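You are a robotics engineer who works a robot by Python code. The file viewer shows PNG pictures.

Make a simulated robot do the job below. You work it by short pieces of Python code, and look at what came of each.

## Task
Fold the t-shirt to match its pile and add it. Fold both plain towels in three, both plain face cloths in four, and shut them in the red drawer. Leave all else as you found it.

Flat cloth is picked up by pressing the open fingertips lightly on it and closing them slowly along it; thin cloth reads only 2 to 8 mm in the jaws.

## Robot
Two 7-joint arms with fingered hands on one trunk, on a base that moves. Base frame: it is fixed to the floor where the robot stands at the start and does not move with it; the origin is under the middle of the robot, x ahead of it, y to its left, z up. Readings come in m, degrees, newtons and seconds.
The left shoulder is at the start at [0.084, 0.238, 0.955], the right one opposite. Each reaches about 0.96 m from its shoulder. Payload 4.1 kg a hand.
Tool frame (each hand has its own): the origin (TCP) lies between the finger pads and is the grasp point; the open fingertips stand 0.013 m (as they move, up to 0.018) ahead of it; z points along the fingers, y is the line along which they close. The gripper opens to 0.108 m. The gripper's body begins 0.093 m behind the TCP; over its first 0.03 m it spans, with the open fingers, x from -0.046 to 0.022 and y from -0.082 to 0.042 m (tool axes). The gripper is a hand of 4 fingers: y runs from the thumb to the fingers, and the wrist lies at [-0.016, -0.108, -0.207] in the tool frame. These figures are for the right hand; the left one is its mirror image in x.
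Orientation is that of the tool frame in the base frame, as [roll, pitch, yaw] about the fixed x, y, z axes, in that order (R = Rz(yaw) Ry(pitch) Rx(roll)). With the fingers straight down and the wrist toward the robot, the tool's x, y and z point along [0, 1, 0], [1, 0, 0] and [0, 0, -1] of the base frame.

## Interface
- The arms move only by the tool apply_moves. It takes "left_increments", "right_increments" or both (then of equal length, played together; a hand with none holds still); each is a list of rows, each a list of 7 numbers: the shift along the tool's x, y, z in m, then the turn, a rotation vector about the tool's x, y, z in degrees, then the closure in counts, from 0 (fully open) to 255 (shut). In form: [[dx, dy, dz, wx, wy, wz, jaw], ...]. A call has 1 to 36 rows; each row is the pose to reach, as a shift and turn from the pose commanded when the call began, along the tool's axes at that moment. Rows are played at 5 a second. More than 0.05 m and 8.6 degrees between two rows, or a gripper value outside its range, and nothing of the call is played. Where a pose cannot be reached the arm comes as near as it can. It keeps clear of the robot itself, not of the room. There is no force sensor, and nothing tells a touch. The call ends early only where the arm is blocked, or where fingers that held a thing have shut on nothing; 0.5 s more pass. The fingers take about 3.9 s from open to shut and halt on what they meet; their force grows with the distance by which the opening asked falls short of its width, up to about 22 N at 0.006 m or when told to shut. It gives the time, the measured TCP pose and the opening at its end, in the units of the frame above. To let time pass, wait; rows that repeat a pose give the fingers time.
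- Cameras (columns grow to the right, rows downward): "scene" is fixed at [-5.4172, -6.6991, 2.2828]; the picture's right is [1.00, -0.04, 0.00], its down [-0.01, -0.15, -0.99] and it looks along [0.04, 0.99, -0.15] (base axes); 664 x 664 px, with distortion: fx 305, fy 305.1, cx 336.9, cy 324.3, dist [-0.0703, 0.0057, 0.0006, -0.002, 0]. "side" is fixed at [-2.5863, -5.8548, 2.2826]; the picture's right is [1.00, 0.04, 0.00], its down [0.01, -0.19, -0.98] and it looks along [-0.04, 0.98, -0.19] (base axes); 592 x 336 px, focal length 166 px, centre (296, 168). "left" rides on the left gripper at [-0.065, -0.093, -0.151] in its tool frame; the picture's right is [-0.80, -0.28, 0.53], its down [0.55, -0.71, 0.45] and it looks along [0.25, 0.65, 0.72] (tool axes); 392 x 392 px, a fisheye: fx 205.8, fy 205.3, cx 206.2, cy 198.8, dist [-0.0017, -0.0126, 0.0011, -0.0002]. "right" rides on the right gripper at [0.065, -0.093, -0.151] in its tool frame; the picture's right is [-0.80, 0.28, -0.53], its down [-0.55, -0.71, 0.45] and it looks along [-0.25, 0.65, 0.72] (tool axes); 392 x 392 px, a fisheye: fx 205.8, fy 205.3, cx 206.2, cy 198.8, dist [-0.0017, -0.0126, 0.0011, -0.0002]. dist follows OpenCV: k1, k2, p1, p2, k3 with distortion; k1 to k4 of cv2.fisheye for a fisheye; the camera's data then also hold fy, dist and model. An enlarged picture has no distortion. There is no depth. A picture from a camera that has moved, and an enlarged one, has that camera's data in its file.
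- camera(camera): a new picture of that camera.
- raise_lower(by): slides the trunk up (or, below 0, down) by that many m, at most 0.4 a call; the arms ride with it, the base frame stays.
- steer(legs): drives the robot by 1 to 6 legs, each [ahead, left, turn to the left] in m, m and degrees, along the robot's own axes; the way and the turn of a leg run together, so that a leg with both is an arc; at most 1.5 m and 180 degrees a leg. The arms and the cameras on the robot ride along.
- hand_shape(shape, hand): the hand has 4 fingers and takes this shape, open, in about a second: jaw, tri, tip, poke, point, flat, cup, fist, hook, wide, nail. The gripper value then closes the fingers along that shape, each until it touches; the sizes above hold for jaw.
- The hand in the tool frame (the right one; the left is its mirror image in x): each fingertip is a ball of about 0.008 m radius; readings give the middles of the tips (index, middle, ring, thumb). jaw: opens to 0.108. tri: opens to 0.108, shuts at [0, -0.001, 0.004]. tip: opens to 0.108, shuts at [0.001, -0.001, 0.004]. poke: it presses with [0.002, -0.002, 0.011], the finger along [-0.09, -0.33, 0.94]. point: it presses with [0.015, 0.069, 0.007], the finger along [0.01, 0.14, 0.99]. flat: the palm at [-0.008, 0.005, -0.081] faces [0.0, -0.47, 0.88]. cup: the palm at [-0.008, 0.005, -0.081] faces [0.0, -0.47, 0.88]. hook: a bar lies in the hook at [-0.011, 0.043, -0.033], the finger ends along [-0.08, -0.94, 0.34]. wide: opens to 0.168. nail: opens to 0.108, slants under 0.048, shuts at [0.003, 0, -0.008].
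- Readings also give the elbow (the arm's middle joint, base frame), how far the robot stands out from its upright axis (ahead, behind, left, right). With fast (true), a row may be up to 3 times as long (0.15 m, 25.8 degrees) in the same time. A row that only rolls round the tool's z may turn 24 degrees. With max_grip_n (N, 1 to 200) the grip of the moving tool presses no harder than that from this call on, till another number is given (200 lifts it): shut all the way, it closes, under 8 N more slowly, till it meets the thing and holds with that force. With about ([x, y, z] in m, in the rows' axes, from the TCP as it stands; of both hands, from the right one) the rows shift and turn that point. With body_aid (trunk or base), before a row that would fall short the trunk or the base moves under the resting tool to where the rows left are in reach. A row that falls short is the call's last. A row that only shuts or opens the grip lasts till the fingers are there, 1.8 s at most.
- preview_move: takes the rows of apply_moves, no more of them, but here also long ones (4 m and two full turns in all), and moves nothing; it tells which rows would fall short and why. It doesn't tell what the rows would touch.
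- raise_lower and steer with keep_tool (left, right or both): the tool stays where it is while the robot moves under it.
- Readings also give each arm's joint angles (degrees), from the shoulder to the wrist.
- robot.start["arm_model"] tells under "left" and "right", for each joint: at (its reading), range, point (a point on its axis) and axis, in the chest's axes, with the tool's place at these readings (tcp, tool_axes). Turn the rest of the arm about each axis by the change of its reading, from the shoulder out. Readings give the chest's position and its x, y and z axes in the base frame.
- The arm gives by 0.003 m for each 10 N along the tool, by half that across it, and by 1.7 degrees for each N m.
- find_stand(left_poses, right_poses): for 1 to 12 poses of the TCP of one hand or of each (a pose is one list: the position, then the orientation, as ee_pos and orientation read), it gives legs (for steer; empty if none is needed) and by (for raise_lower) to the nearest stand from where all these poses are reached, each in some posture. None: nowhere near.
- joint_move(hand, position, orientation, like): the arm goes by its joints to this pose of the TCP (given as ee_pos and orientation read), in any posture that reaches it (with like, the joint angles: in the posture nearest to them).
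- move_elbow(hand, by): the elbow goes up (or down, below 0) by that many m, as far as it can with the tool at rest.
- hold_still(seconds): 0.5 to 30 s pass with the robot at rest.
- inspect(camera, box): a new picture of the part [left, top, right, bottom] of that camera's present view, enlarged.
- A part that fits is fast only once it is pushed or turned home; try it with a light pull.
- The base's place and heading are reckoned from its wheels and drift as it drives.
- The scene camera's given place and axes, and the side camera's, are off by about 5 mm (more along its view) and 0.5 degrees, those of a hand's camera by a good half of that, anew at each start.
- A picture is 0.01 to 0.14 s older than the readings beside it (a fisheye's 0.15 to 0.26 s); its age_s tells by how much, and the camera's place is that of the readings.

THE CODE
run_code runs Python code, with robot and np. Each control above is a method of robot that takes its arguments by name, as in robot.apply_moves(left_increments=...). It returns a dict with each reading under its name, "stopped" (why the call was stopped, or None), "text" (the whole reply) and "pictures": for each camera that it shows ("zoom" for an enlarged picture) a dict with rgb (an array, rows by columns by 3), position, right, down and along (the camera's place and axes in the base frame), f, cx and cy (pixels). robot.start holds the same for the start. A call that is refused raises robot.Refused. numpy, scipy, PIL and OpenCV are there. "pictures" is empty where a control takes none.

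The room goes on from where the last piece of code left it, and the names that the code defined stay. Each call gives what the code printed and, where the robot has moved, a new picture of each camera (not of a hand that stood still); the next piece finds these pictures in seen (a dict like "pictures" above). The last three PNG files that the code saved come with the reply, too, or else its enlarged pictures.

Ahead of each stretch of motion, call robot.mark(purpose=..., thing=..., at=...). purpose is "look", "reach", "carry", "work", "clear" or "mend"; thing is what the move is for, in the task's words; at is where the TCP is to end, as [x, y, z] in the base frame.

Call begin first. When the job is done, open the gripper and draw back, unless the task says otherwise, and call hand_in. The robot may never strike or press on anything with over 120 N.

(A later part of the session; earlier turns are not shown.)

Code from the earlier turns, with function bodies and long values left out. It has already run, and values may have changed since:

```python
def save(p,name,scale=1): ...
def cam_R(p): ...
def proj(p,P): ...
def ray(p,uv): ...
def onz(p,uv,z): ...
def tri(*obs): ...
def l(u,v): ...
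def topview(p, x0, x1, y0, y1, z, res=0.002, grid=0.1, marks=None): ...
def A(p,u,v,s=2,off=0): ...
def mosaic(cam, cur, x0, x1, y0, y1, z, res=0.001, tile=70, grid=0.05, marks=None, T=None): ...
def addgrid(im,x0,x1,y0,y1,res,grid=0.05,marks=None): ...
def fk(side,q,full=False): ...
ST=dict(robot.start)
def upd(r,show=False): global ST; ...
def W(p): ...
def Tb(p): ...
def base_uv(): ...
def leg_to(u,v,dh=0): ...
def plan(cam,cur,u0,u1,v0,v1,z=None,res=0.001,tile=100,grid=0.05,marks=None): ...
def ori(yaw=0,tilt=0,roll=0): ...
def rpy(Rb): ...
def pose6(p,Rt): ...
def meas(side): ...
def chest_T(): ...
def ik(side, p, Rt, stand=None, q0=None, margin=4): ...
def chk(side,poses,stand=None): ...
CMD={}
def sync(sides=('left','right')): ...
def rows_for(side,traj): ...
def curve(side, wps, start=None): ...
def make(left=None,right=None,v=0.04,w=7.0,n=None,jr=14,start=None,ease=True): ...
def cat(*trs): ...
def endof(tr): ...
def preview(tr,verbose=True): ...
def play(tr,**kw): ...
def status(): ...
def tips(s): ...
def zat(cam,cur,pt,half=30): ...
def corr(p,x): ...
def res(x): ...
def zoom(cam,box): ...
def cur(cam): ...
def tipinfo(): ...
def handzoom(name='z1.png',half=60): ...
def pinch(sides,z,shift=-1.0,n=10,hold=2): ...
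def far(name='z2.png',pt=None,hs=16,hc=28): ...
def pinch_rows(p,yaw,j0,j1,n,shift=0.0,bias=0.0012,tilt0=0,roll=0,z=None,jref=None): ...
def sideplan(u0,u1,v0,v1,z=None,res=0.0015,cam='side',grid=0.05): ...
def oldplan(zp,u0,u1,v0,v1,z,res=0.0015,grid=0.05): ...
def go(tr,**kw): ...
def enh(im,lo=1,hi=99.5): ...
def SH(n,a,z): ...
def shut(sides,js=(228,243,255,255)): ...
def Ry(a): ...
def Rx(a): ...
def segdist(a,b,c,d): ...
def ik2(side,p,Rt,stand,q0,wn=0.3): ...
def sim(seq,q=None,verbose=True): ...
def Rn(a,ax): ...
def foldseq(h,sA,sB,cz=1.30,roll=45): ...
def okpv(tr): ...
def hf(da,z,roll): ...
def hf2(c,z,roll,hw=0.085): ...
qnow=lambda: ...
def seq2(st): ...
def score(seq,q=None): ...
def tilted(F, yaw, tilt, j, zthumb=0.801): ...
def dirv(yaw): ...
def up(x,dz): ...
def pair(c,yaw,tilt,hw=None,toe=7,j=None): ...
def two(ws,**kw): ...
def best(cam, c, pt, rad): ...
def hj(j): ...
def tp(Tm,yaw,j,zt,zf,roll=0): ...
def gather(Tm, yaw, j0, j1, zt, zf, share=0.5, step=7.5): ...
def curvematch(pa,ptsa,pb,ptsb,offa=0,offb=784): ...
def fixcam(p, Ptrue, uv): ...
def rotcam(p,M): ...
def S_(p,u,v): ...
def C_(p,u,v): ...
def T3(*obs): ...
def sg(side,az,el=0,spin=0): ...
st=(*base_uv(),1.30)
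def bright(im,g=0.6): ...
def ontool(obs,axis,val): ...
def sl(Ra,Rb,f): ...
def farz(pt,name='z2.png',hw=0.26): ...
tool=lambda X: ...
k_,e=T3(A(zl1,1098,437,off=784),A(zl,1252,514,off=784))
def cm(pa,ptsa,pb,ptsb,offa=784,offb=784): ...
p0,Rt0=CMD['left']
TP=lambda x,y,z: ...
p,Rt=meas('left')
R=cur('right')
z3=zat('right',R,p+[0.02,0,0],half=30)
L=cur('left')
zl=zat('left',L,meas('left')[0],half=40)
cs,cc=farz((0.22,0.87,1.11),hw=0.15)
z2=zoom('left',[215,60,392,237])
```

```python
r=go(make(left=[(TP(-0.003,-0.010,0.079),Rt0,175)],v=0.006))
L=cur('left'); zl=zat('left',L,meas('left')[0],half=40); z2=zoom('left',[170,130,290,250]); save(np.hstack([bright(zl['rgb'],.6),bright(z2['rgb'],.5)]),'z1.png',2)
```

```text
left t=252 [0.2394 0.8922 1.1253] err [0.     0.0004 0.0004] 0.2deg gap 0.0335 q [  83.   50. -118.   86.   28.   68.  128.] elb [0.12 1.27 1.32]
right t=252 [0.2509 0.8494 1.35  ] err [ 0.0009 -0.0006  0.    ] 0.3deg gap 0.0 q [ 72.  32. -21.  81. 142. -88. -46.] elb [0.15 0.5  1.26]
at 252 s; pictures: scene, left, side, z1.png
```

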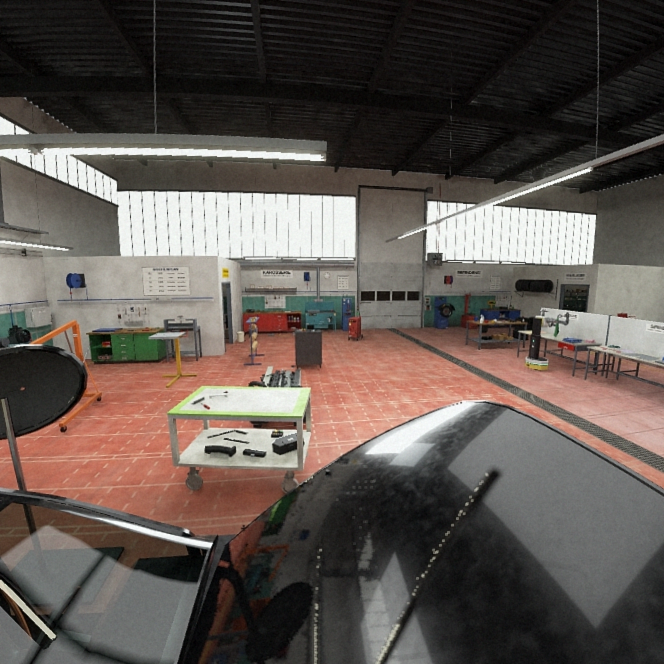

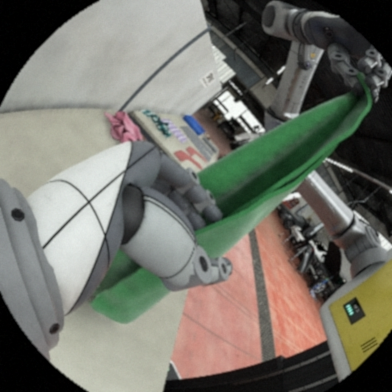

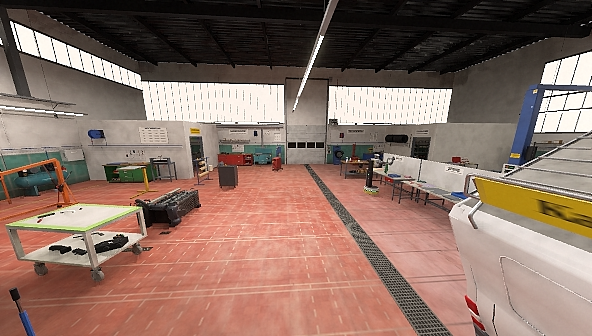

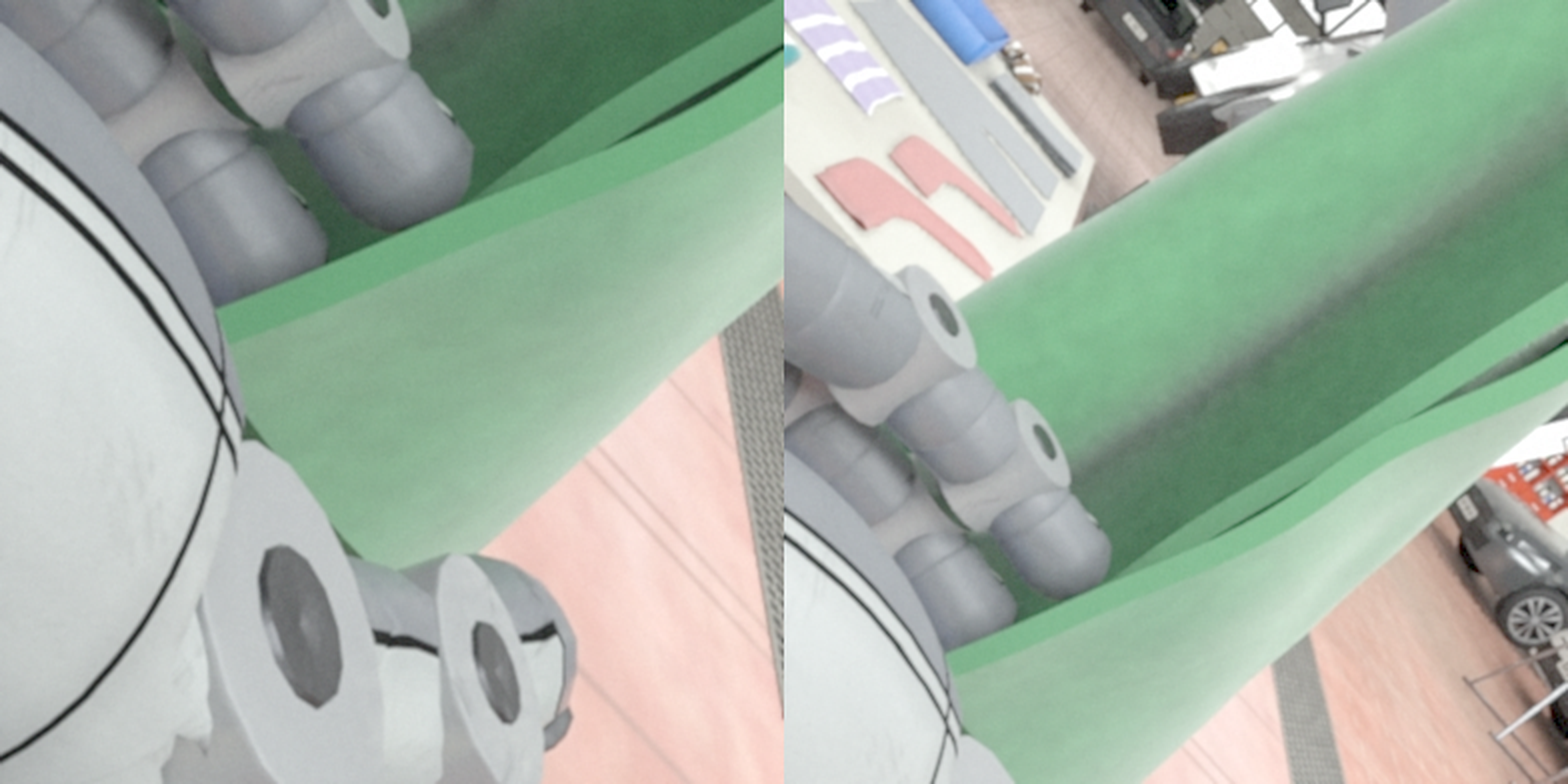

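```python
pc=CMD['left'][0]
t1={'left':[(pc,Rt0,j) for j in (215,255,255)]}
t2=make(left=[(pc+Rt0@[-0.02,-0.04,-0.035],Rt0,255)],v=0.02,start=endof(t1))
r=go(cat(t1,t2)); tipinfo()
L=cur('left'); zl=zat('left',L,meas('left')[0],half=50); save(np.hstack([bright(L['rgb'],.6),bright(zl['rgb'],.5)]),'z1.png',2)
```

```text
left t=258 [0.2447 0.9439 1.1483] err [0.0003 0.0004 0.0004] 0.3deg gap 0.0 q [  84.   55. -120.   85.   25.   73.  131.] elb [0.1  1.29 1.34]
right t=258 [0.2511 0.8496 1.3498] err [ 0.0011 -0.0004 -0.0002] 0.3deg gap 0.0 q [ 72.  32. -21.  81. 142. -88. -46.] elb [0.15 0.5  1.26]
left tips z [1.1508 1.1318 1.1133 1.1424] tool [ 0.004   0.0054  0.0023  0.0039  0.0001  0.0006 -0.0041  0.0036]
right tips z [1.3396 1.3407 1.3418 1.3317] tool [ 0.0028  0.0059  0.0034  0.0049 -0.0002 -0.0002 -0.0104  0.0039]
at 258 s; pictures: scene, left, side, z1.png
```

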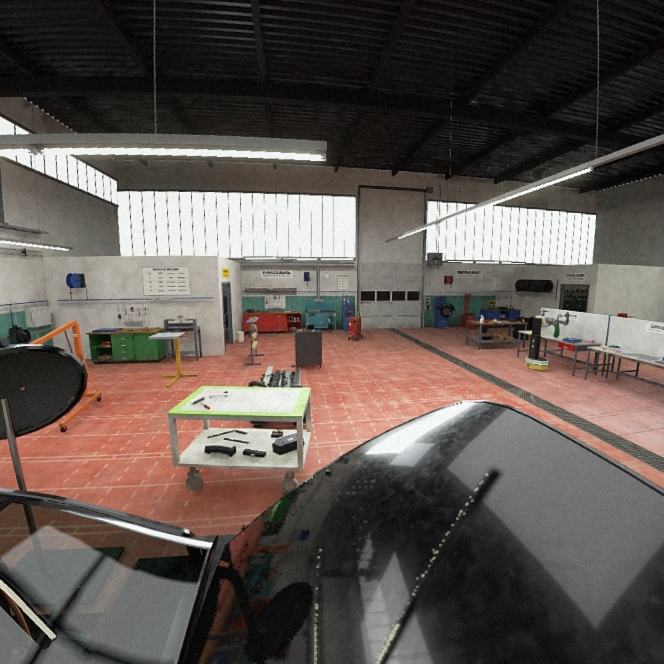

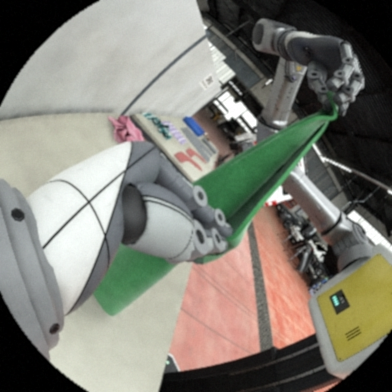

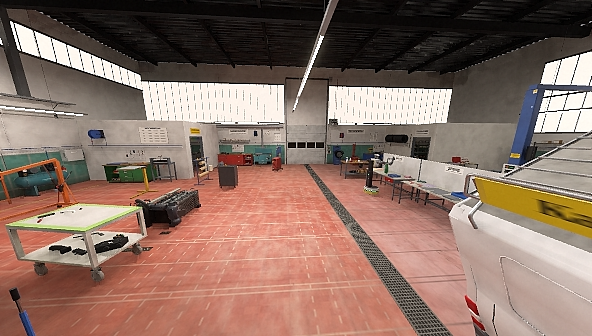

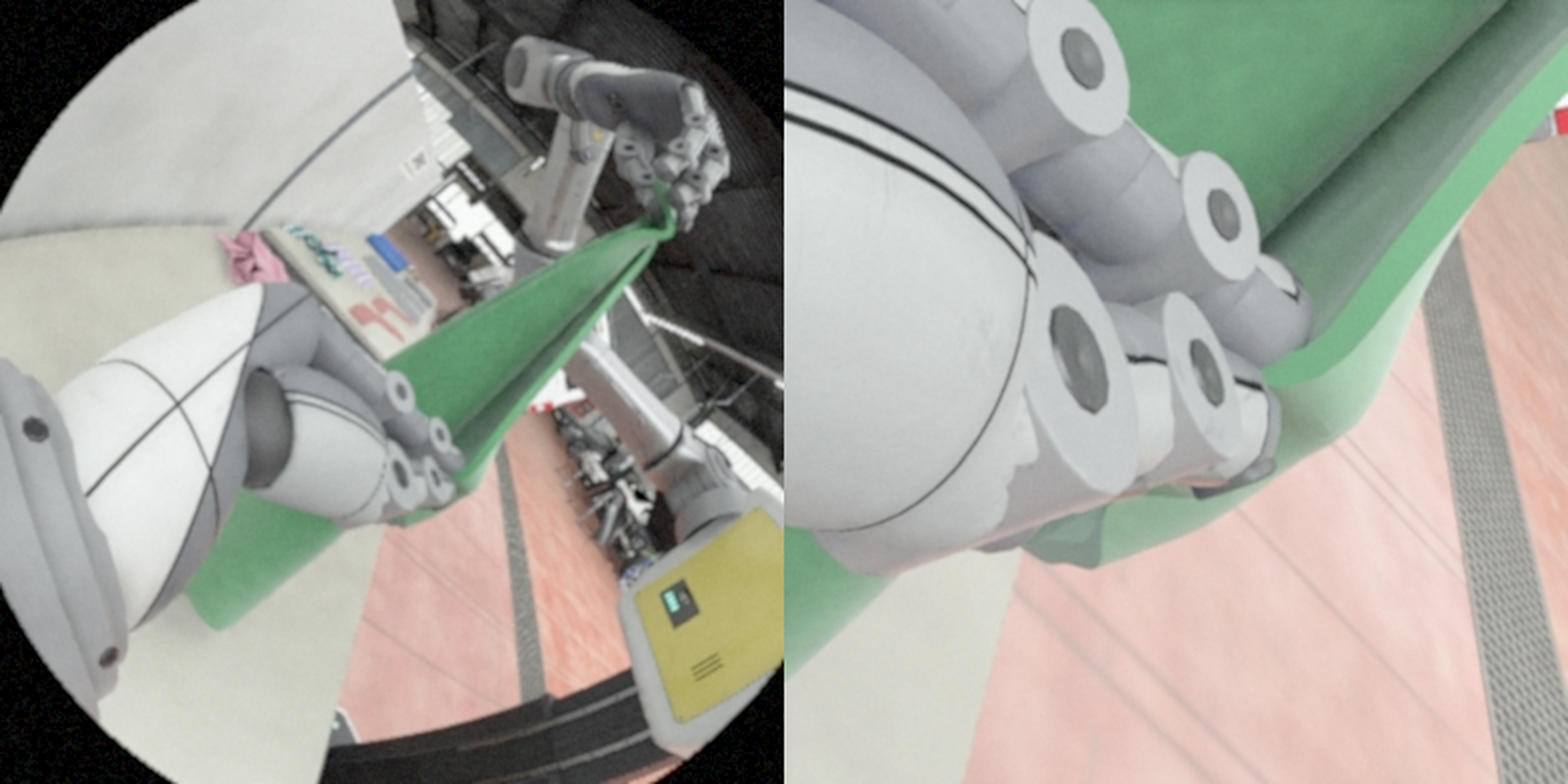

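```python
pl0,Rl0=CMD['left']; pr0,Rr0=CMD['right']; rel0=pl0-pr0; a0=np.arctan2(rel0[2],rel0[1])
cV=0.86; Lw=[];Rw=[]
for f in (0.25,0.5,0.75,1):
    pr_=pr0*(1-f)+np.array([0.43,cV-0.113,1.34])*f+[0,0,0.025*np.sin(np.pi*f)]; a=a0*(1-f); d=0.222+0.004*f-0.008*np.sin(np.pi*f)
    Rw.append((pr_,ori(126*(1-f)+4*f,45-20*f),255)); Lw.append((pr_+[0,d*np.cos(a),d*np.sin(a)],sl(Rl0,ori(-4,25),f),255))
sim([(st,l[:2],r_[:2]) for l,r_ in zip(Lw,Rw)],q=qnow())
tr=make(left=Lw,right=Rw,w=6); print(okpv(tr),len(tr['left']))
# look ahead: the draping poses
qq=sim([(st,l[:2],r_[:2]) for l,r_ in zip(Lw,Rw)],q=qnow(),verbose=False)[1]
seq=[(st,)+tuple(x[:2] for x in pair((u,cV,z),0,t,hw=0.115,toe=4)) for u,z,t in [(0.35,1.23,15),(0.22,1.12,5),(0.40,1.10,5),(0.53,0.95,0),(0.42,0.93,25),(0.315,0.83,45)]]
sim(seq,q=qq);
```

```text
L e0.000 [  97   66 -121   92   18   51  136] elb[0.06 1.33 1.42] R e0.000 [ 67  43 -20  99 121 -67 -27] elb[0.13 0.43 1.25] d=0.30
 L e0.000 [ 111   71 -123   98    0   29  150] elb[0.02 1.33 1.48] R e0.000 [ 64  47 -22 113  84 -60   8] elb[0.11 0.4  1.25] d=0.29
 L e0.003 [ 133   64 -143  100  -14    9  168] elb[0.   1.27 1.58] R e0.000 [ 67  45 -31 117  51 -73  39] elb[0.12 0.42 1.26] d=0.26
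 L e0.000 [ 141   53 -143  112   40  -32  120] elb[0.   1.2  1.62] R e0.000 [ 76  43 -46 110  35 -91  64] elb[0.14 0.45 1.3 ] d=0.23
(False, 'left hand would fall short: row 20, 21, 22, 23, 24, 25 (row 20: joint 3, 7 at its end (1 is at the shoulder); short by 0.01 m and 6.0 degrees; another posture of the arm reaches the last pose; with body_aid the robot looks for a place from which the rows are i') 25
 L e0.000 [ 133   57 -139  127   38  -42  121] elb[0.02 1.23 1.59] R e0.000 [ 66  44 -48 125  37 -99  72] elb[0.12 0.42 1.24] d=0.23
 L e0.022 [ 128   54 -143  140   31  -46  131] elb[0.05 1.22 1.57] R e0.018 [  54   41  -51  140   37 -111   80] elb[0.09 0.42 1.16] d=0.22
 L e0.000 [ 116   48 -136  112   40  -35  117] elb[0.1  1.2  1.51] R e0.000 [ 60  40 -54 110  36 -87  67] elb[0.12 0.44 1.19] d=0.23
 L e0.000 [  94   30 -131   70   64  -22   89] elb[0.17 1.13 1.35] R e0.000 [ 62  25 -61  65  38 -61  52] elb[0.14 0.53 1.16] d=0.23
 L e0.000 [  83   43 -125   99   -6  -57  137] elb[0.14 1.23 1.3 ] R e0.000 [ 39  33 -61  96 -10 -61  77] elb[0.03 0.45 1.06] d=0.23
 L e0.000 [  60   36 -126   92  -34  -87  145] elb[0.1  1.23 1.15] R e0.000 [ 26  33 -75  88 -58 -62 114] elb[-0.05  0.43  1.  ] d=0.24
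at 261 s; pictures: scene, side
```

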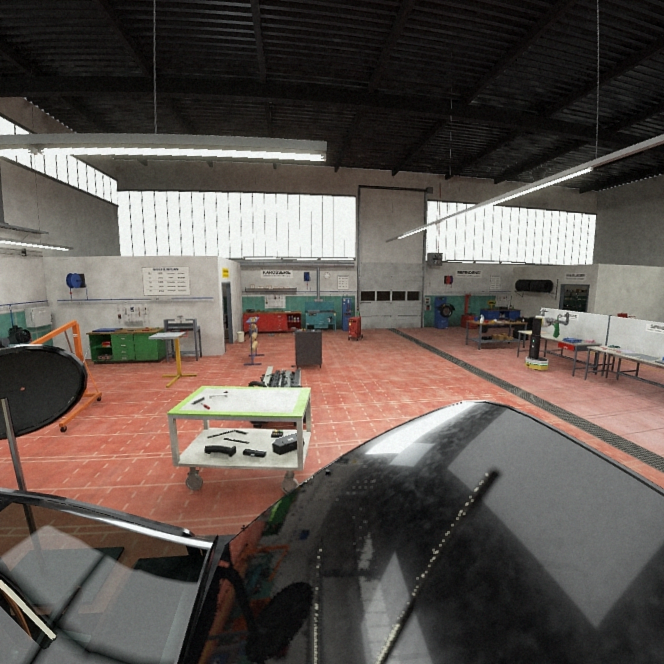

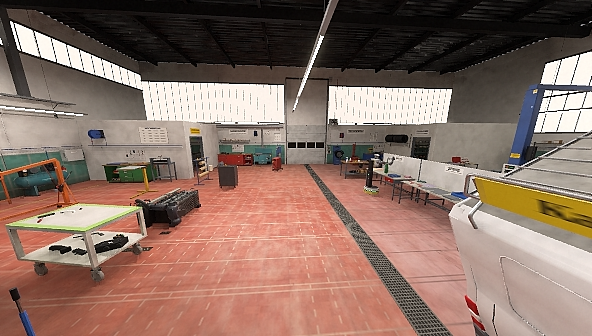

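```python
def spread(uE=0.43,zE=1.34,ym=-52,tm=22,fm=0.5,tE=30,fs=np.linspace(0,1,9)[1:]):
    Lw=[];Rw=[]
    for f in fs:
        pr_=pr0*(1-f)+np.array([uE,cV-0.113,zE])*f+[0,0,0.025*np.sin(np.pi*f)]; a=a0*(1-f); d=0.222+0.004*f-0.008*np.sin(np.pi*f)
        Rl=sl(Rl0,ori(ym,tm),f/fm) if f<=fm else sl(ori(ym,tm),ori(-4,tE),(f-fm)/(1-fm))
        Rw.append((pr_,ori(126*(1-f)+4*f,45+(tE-45)*f),255)); Lw.append((pr_+[0,d*np.cos(a),d*np.sin(a)],Rl,255))
    return Lw,Rw
for kw in [dict(),dict(tm=35,tE=40),dict(ym=-60,tm=40,tE=40,fm=0.55)]:
    Lw,Rw=spread(**kw); print(kw); sim([(st,l[:2],r_[:2]) for l,r_ in zip(Lw,Rw)],q=qnow()); tr=make(left=Lw,right=Rw,w=7); print(okpv(tr),len(tr['left']))
```

```text
{}
 L e0.000 [  91   61 -117   88   17   61  126] elb[0.08 1.31 1.38] R e0.000 [ 68  37 -18  90 132 -78 -38] elb[0.14 0.46 1.24] d=0.29
 L e0.000 [  97   68 -116   94    8   46  122] elb[0.05 1.33 1.43] R e0.000 [ 65  41 -17  99 119 -68 -27] elb[0.13 0.43 1.24] d=0.28
 L e0.000 [ 104   73 -116  101   -1   30  119] elb[0.02 1.35 1.46] R e0.000 [ 64  45 -19 108 104 -60 -11] elb[0.11 0.41 1.24] d=0.27
 L e0.000 [ 112   76 -119  108  -13   11  118] elb[0.   1.35 1.49] R e0.000 [ 63  47 -21 114  83 -58   8] elb[0.11 0.4  1.24] d=0.26
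 L e0.000 [ 123   73 -131  111   -6   -1  122] elb[-0.01  1.33  1.53] R e0.000 [ 63  46 -24 118  63 -63  25] elb[0.11 0.4  1.24] d=0.26
 L e0.000 [ 130   69 -136  115    9  -16  118] elb[-0.01  1.3   1.56] R e0.000 [ 64  44 -29 119  46 -71  39] elb[0.12 0.42 1.24] d=0.25
 L e0.000 [ 131   65 -134  117   23  -30  115] elb[0.   1.28 1.57] R e0.000 [ 67  41 -34 117  34 -82  50] elb[0.13 0.44 1.24] d=0.24
 L e0.000 [ 130   60 -127  115   35  -45  114] elb[0.02 1.25 1.57] R e0.000 [ 71  40 -41 112  26 -91  61] elb[0.14 0.46 1.26] d=0.23
(True, 'every row is in reach\nleft ') 26
{'tm': 35, 'tE': 40}
 L e0.000 [  89   63 -115   90   19   59  123] elb[0.08 1.32 1.38] R e0.000 [ 67  36 -18  90 132 -77 -38] elb[0.14 0.46 1.24] d=0.29
 L e0.000 [  92   71 -110   98   13   42  115] elb[0.04 1.35 1.4 ] R e0.000 [ 64  41 -16 100 120 -66 -27] elb[0.12 0.43 1.23] d=0.29
 L e0.000 [  92   77 -104  107    7   22  106] elb[0.01 1.38 1.41] R e0.000 [ 61  44 -17 109 104 -57 -12] elb[0.11 0.41 1.23] d=0.28
 L e0.000 [ 85  80 -91 115   1   2  95] elb[-0.01  1.39  1.4 ] R e0.000 [ 59  45 -19 116  81 -54   7] elb[0.1  0.4  1.22] d=0.28
 L e0.000 [ 88  80 -92 120   9 -15  92] elb[-0.01  1.39  1.41] R e0.000 [ 58  43 -21 120  58 -59  24] elb[0.1  0.41 1.2 ] d=0.27
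 L e0.000 [ 89  77 -88 122  15 -33  92] elb[0.01 1.37 1.41] R e0.000 [ 58  40 -25 121  38 -68  37] elb[0.11 0.43 1.19] d=0.26
 L e0.000 [ 90  71 -84 122  19 -51  93] elb[0.04 1.35 1.41] R e0.000 [ 61  39 -32 120  23 -77  49] elb[0.12 0.44 1.2 ] d=0.25
 L e0.000 [ 91  63 -81 119  21 -68  94] elb[0.08 1.31 1.41] R e0.000 [ 65  36 -39 115  11 -87  59] elb[0.14 0.46 1.22] d=0.23
(True, 'every row is in reach\nleft ') 27
{'ym': -60, 'tm': 40, 'tE': 40, 'fm': 0.55}
 L e0.000 [  87   61 -115   88   20   63  123] elb[0.08 1.32 1.37] R e0.000 [ 67  36 -18  90 132 -77 -38] elb[0.14 0.46 1.24] d=0.30
 L e0.000 [  89   68 -109   93   15   49  114] elb[0.05 1.35 1.39] R e0.000 [ 64  41 -16 100 120 -66 -27] elb[0.12 0.43 1.23] d=0.29
 L e0.000 [  88   74 -101  100   12   35  103] elb[0.02 1.37 1.4 ] R e0.000 [ 61  44 -17 109 104 -57 -12] elb[0.11 0.41 1.23] d=0.29
 L e0.000 [ 82  78 -90 107  10  20  89] elb[0.   1.39 1.38] R e0.000 [ 59  45 -19 116  81 -54   7] elb[0.1  0.4  1.22] d=0.29
 L e0.000 [ 78  79 -82 114   9   1  86] elb[-0.01  1.39  1.37] R e0.000 [ 58  43 -21 120  58 -59  24] elb[0.1  0.41 1.2 ] d=0.28
 L e0.000 [ 81  77 -80 119  14 -23  86] elb[0.01 1.39 1.38] R e0.000 [ 58  40 -25 121  38 -68  37] elb[0.11 0.43 1.19] d=0.27
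 L e0.000 [ 83  71 -77 122  18 -47  88] elb[0.04 1.36 1.38] R e0.000 [ 61  39 -32 120  23 -77  49] elb[0.12 0.44 1.2 ] d=0.25
 L e0.000 [ 88  62 -77 119  21 -69  91] elb[0.08 1.31 1.39] R e0.000 [ 65  36 -39 115  11 -87  59] elb[0.14 0.46 1.22] d=0.23
(True, 'every row is in reach\nleft ') 25
at 261 s; pictures: scene, side
```

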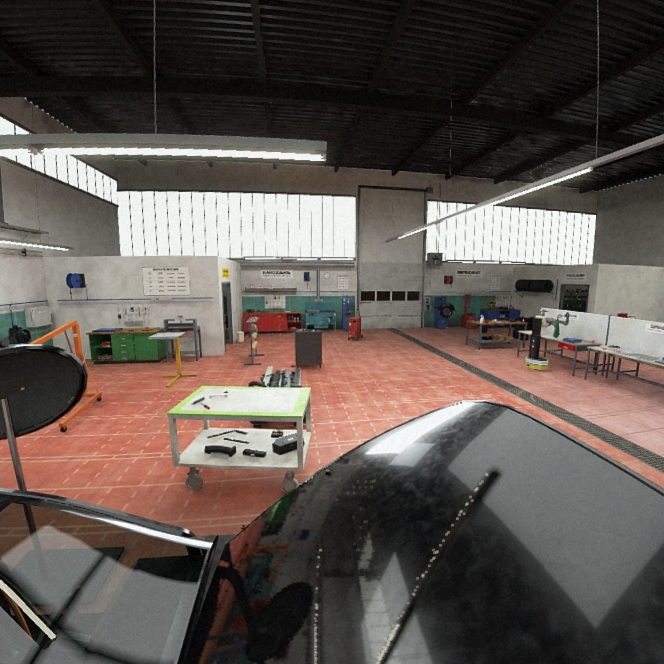

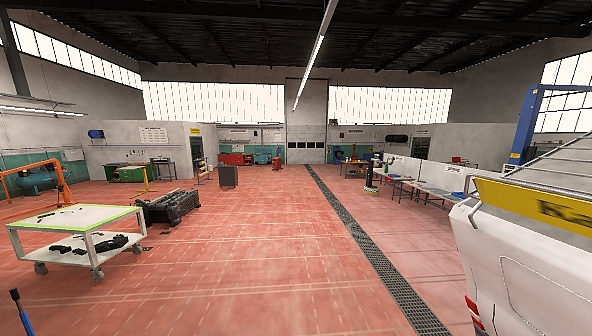

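```python
Lw,Rw=spread(ym=-60,tm=43,tE=38,fm=0.55,uE=0.44)
robot.mark(purpose='work',thing='green towel',at=[float(x) for x in W([0.44,cV,1.34])])
r=go(make(left=Lw,right=Rw,w=6.5))
```

```text
left t=266 [0.4392 0.9729 1.3403] err [-0.0008 -0.0001  0.0003] 0.2deg gap 0.0 q [ 88.  62. -74. 117.  25. -69.  88.] elb [0.08 1.31 1.39]
right t=266 [0.4402 0.7457 1.3398] err [ 0.0002 -0.0013 -0.0002] 0.3deg gap 0.0 q [ 72.  44. -49. 114.  18. -84.  69.] elb [0.13 0.43 1.27]
at 267 s; pictures: scene, right, left, side
```

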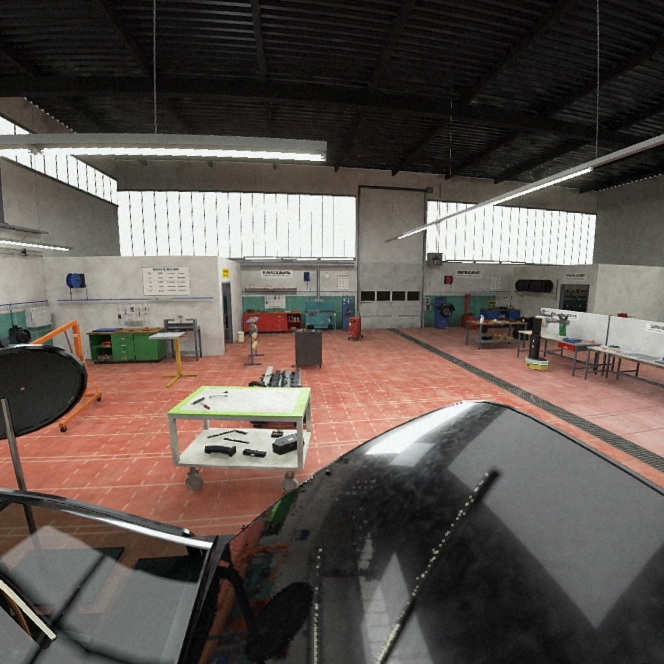

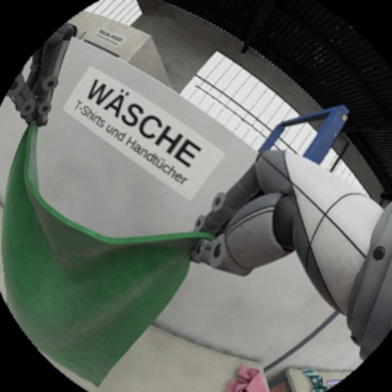

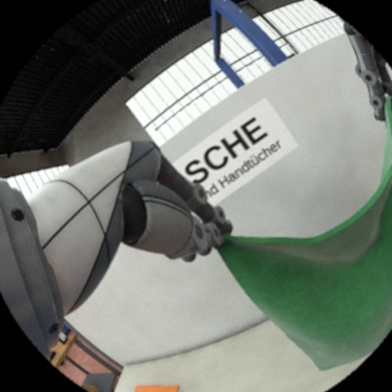

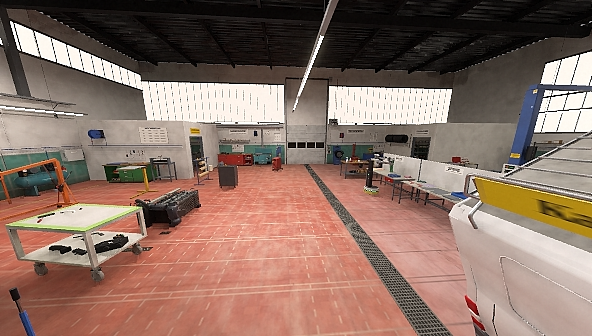

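```python
L=cur('left'); R=cur('right'); save(np.hstack([bright(L['rgb'],.7),bright(R['rgb'],.7)]),'z1.png',2)
cs,cc=farz((0.44,cV,1.08),hw=0.36); tipinfo()
```

```text
left tips z [1.3318 1.3291 1.3318 1.3302] tool [0.0066 0.0058 0.0002 0.0041 0.0001 0.0006 0.0008 0.0033]
right tips z [1.3301 1.3293 1.3317 1.3234] tool [ 0.0034  0.0048  0.0027  0.0052 -0.0002 -0.0002 -0.0089  0.0037]
at 269 s; pictures: z1.png, z2.png
```

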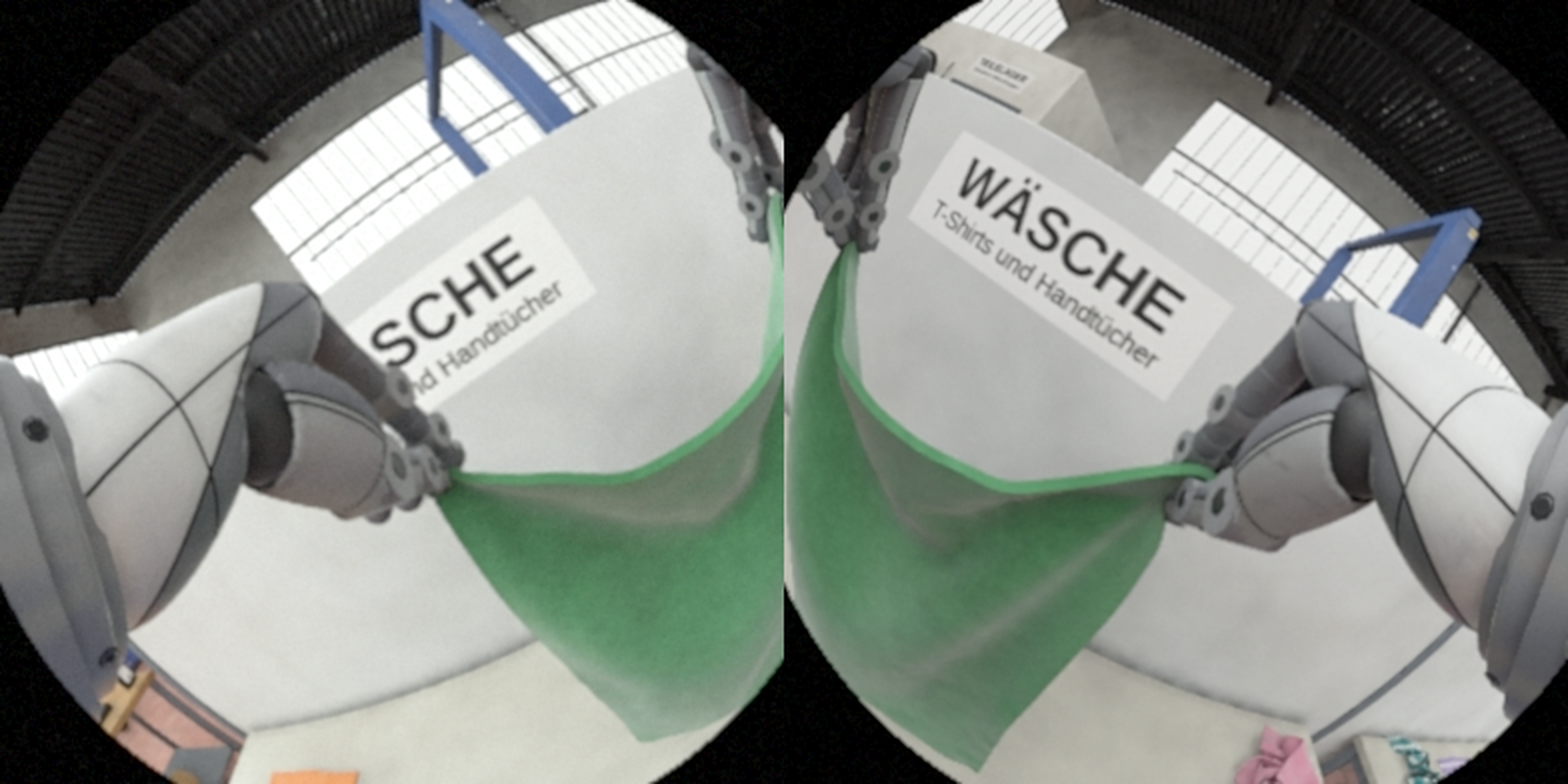

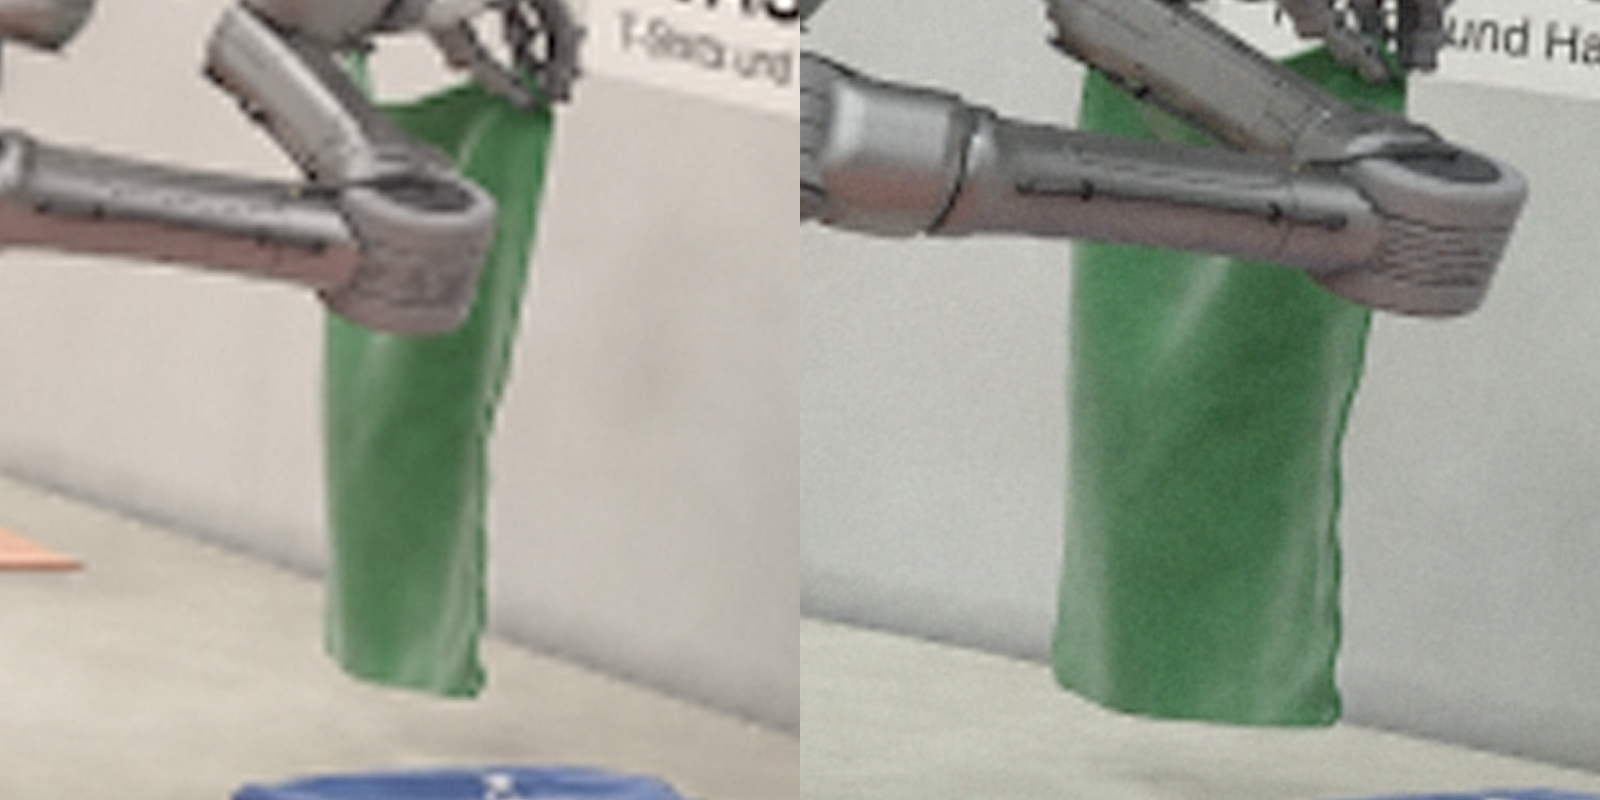

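```python
p,Rt=meas('left')
pb_=np.array([(850,248),(840,300),(842,355),(870,405),(930,452),(1005,487),(1100,477),(1175,468)],float)
d=np.r_[0,np.cumsum(np.linalg.norm(np.diff(pb_,axis=0),axis=1))]; s=np.linspace(0,d[-1],60); Bq=np.c_[np.interp(s,d,pb_[:,0]),np.interp(s,d,pb_[:,1])]
print(T3(A(L,635,477),A(R,842,355,off=784)),T3(A(L,783,350),A(R,1005,487,off=784)))
print('bl',T3(A(L,642,742),(cc,(1055,680))),'br',T3(A(R,978,772,off=784),(cs,(483,690))))
z1=zat('left',L,p,half=28); z2=zat('right',R,p,half=28); save(np.hstack([bright(z1['rgb'],.5),bright(z2['rgb'],.5)]),'z1.png',2); sync(); print(ST['left_fingertips'])
```

```text
(array([0.392, 0.9  , 1.315]), [0.0021, 0.0021]) (array([0.395, 0.814, 1.313]), [0.0032, 0.0032])
bl (array([0.486, 0.995, 0.852]), [0.002, 0.002]) br (array([0.435, 0.713, 0.881]), [0.0025, 0.0025])
[[-0.0129, 0.0066, 0.0058], [0.0123, 0.0002, 0.0041], [0.027, 0.0001, 0.0006], [-0.0024, 0.0008, 0.0033]]
at 271 s; pictures: z1.png
```

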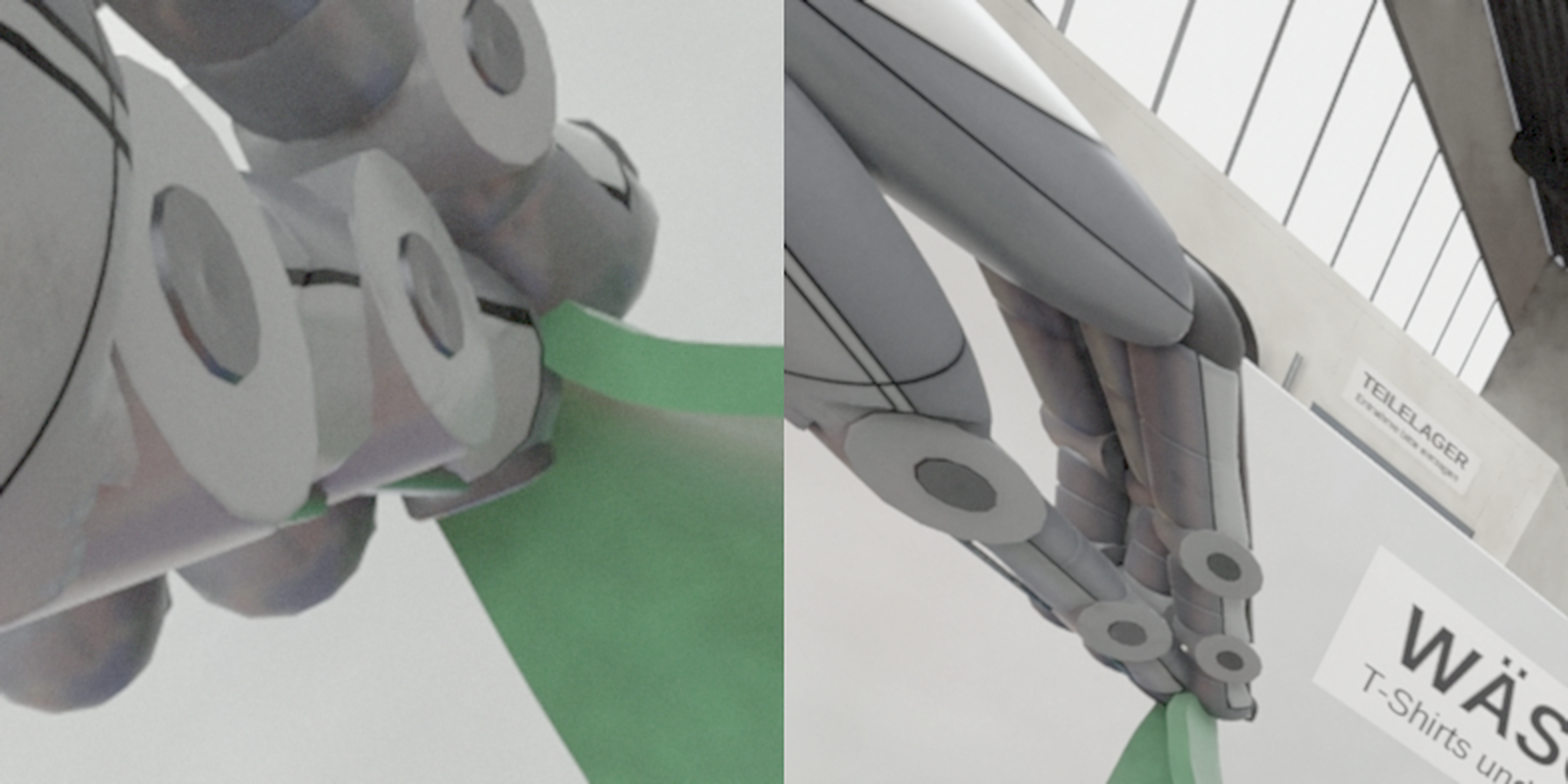

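```python
def LR(u,z,t,hw,dz=-0.018,du=0.0,j=255,toe=4): return ((np.array([u,cV+hw,z]),ori(-toe,t),j),(np.array([u+du,cV-hw,z+dz]),ori(toe,t),j))
ws=[LR(0.465,1.305,36,0.12,-0.014),LR(0.42,1.265,32,0.125),LR(0.36,1.222,26,0.128),LR(0.28,1.14,16,0.129)]
robot.mark(purpose='work',thing='green towel',at=[float(x) for x in W([0.28,cV,1.14])])
r=go(two(ws,v=0.024))
L=cur('left'); R=cur('right'); save(np.hstack([bright(L['rgb'],.7),bright(R['rgb'],.7)]),'z1.png',2)
cs,cc=farz((0.38,cV,0.95),hw=0.28); tipinfo()
```

```text
left t=274 [0.281  0.9902 1.1393] err [ 0.001   0.0012 -0.0007] 0.3deg gap 0.0 q [ 76.  66. -83. 141.  26. -81.  98.] elb [0.05 1.35 1.33]
right t=274 [0.2802 0.7299 1.1218] err [ 0.0002 -0.0011 -0.0002] 0.5deg gap 0.0 q [ 52.  46. -56. 138.  20. -99.  78.] elb [0.07 0.39 1.17]
left tips z [1.1275 1.1275 1.1308 1.1283] tool [0.0066 0.0058 0.0002 0.0041 0.0001 0.0006 0.0008 0.0033]
right tips z [1.1101 1.1096 1.114  1.1078] tool [ 0.0034  0.0048  0.0027  0.0052 -0.0002 -0.0002 -0.0089  0.0037]
at 275 s; pictures: scene, right, left, side, z1.png, z2.png
```

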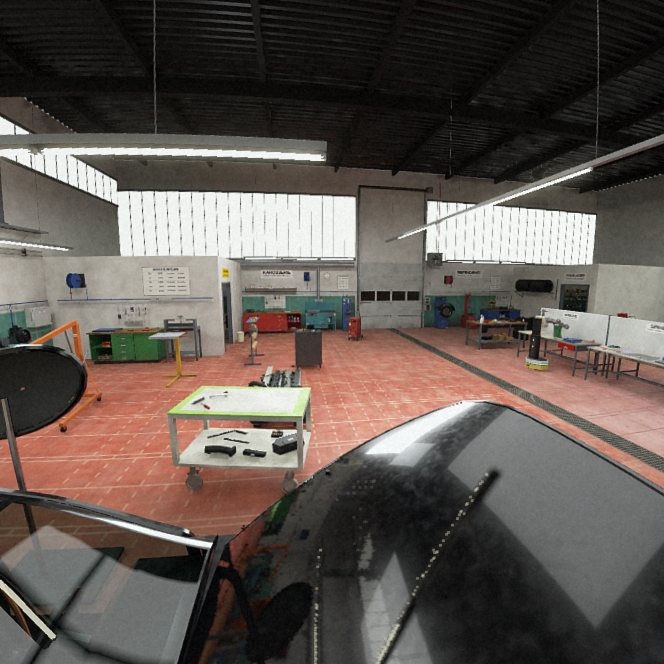

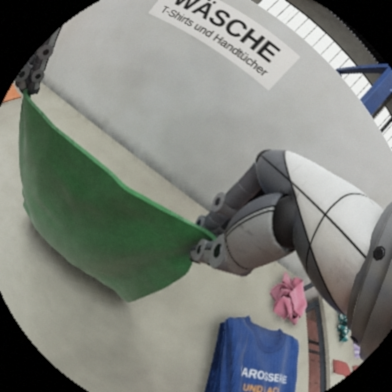

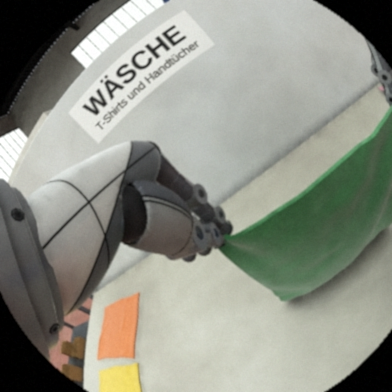

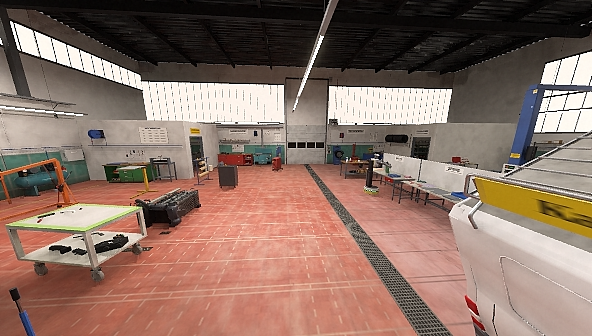

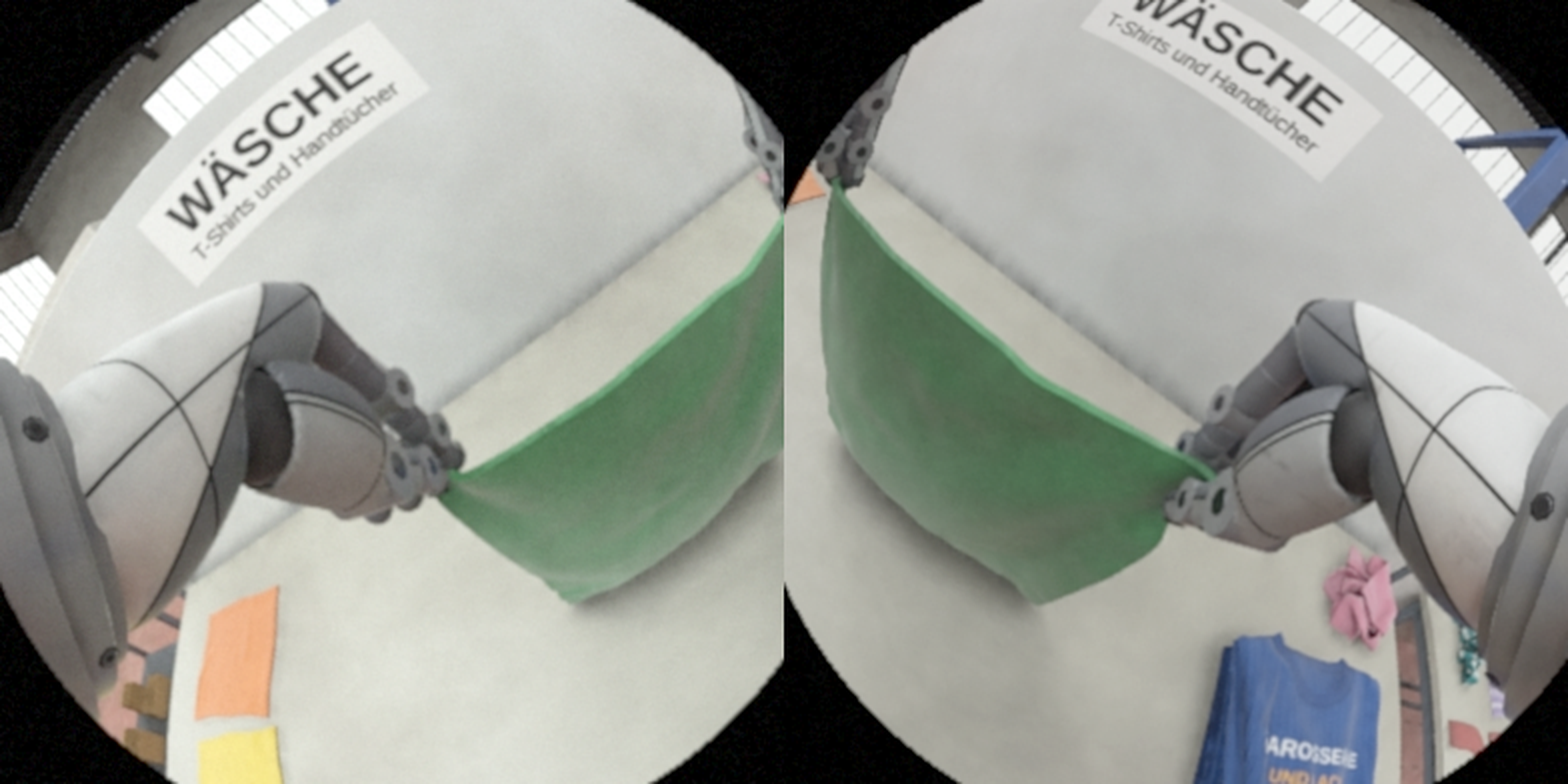

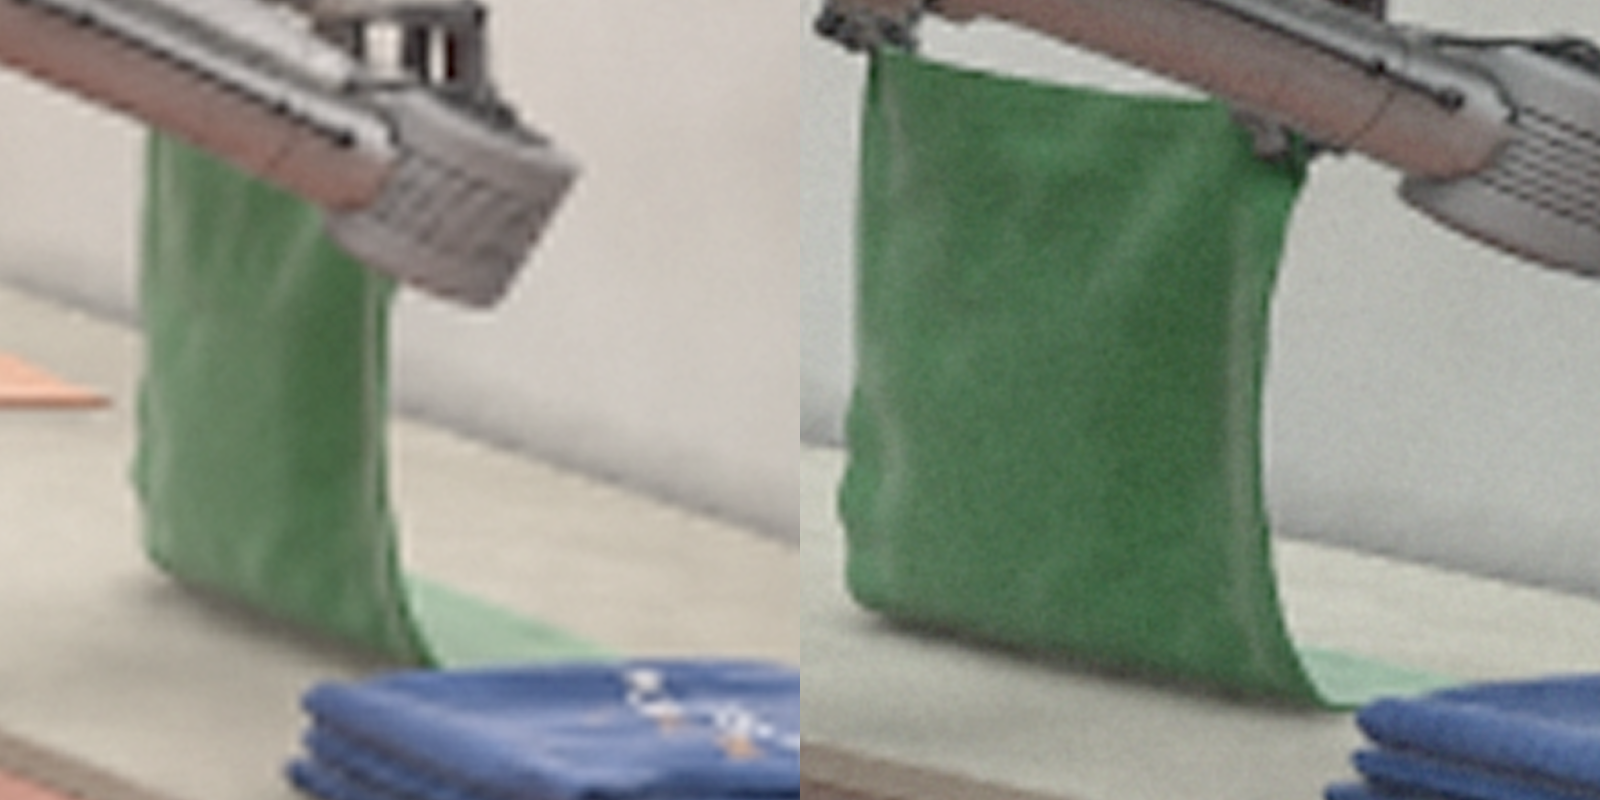

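```python
for c in (cs,cc): print('tips',proj(c,W(tips('left'))).round().tolist(),proj(c,W(tips('right'))).round().tolist())
Z=lambda c,px,z=0.804:Tb(onz(c,px,z)).round(3)
print('far edge side',Z(cs,(410,573)),Z(cs,(620,656)),'scene',Z(cc,(1305,650)),Z(cc,(1460,681)))
print('bottom right: scene',Z(cc,(1322,708),0.802),'right cam',Z(*A(R,1042,604,off=784),0.815),T3(A(R,1042,604,off=784),(cc,(1312,700))))
print('bottom left: scene',Z(cc,(870,612),0.81),'left cam',Z(*A(L,572,603),0.815),T3(A(L,572,603),(cc,(862,608))))
zl=zoom('left',[250,260,330,340]); zr=zoom('right',[90,260,170,340]); save(np.hstack([bright(zl['rgb'],.6),bright(zr['rgb'],.6)]),'z1.png',2)
```

```text
tips [[172.0, 69.0], [139.0, 62.0], [126.0, 53.0], [153.0, 65.0]] [[402.0, 167.0], [422.0, 173.0], [436.0, 171.0], [392.0, 173.0]]
tips [[909.0, 42.0], [861.0, 36.0], [839.0, 26.0], [883.0, 38.0]] [[1281.0, 138.0], [1311.0, 144.0], [1336.0, 141.0], [1275.0, 145.0]]
far edge side [0.508 1.023 0.804] [0.491 0.792 0.804] scene [0.479 0.873 0.804] [0.483 0.782 0.804]
bottom right: scene [0.346 0.733 0.802] right cam [0.318 0.716 0.815] (array([0.32 , 0.715, 0.811]), [0.0001, 0.0001])
bottom left: scene [0.305 0.977 0.81 ] left cam [0.328 1.011 0.815] (array([0.333, 1.012, 0.805]), [0.0015, 0.0015])
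at 276 s; pictures: z1.png
```

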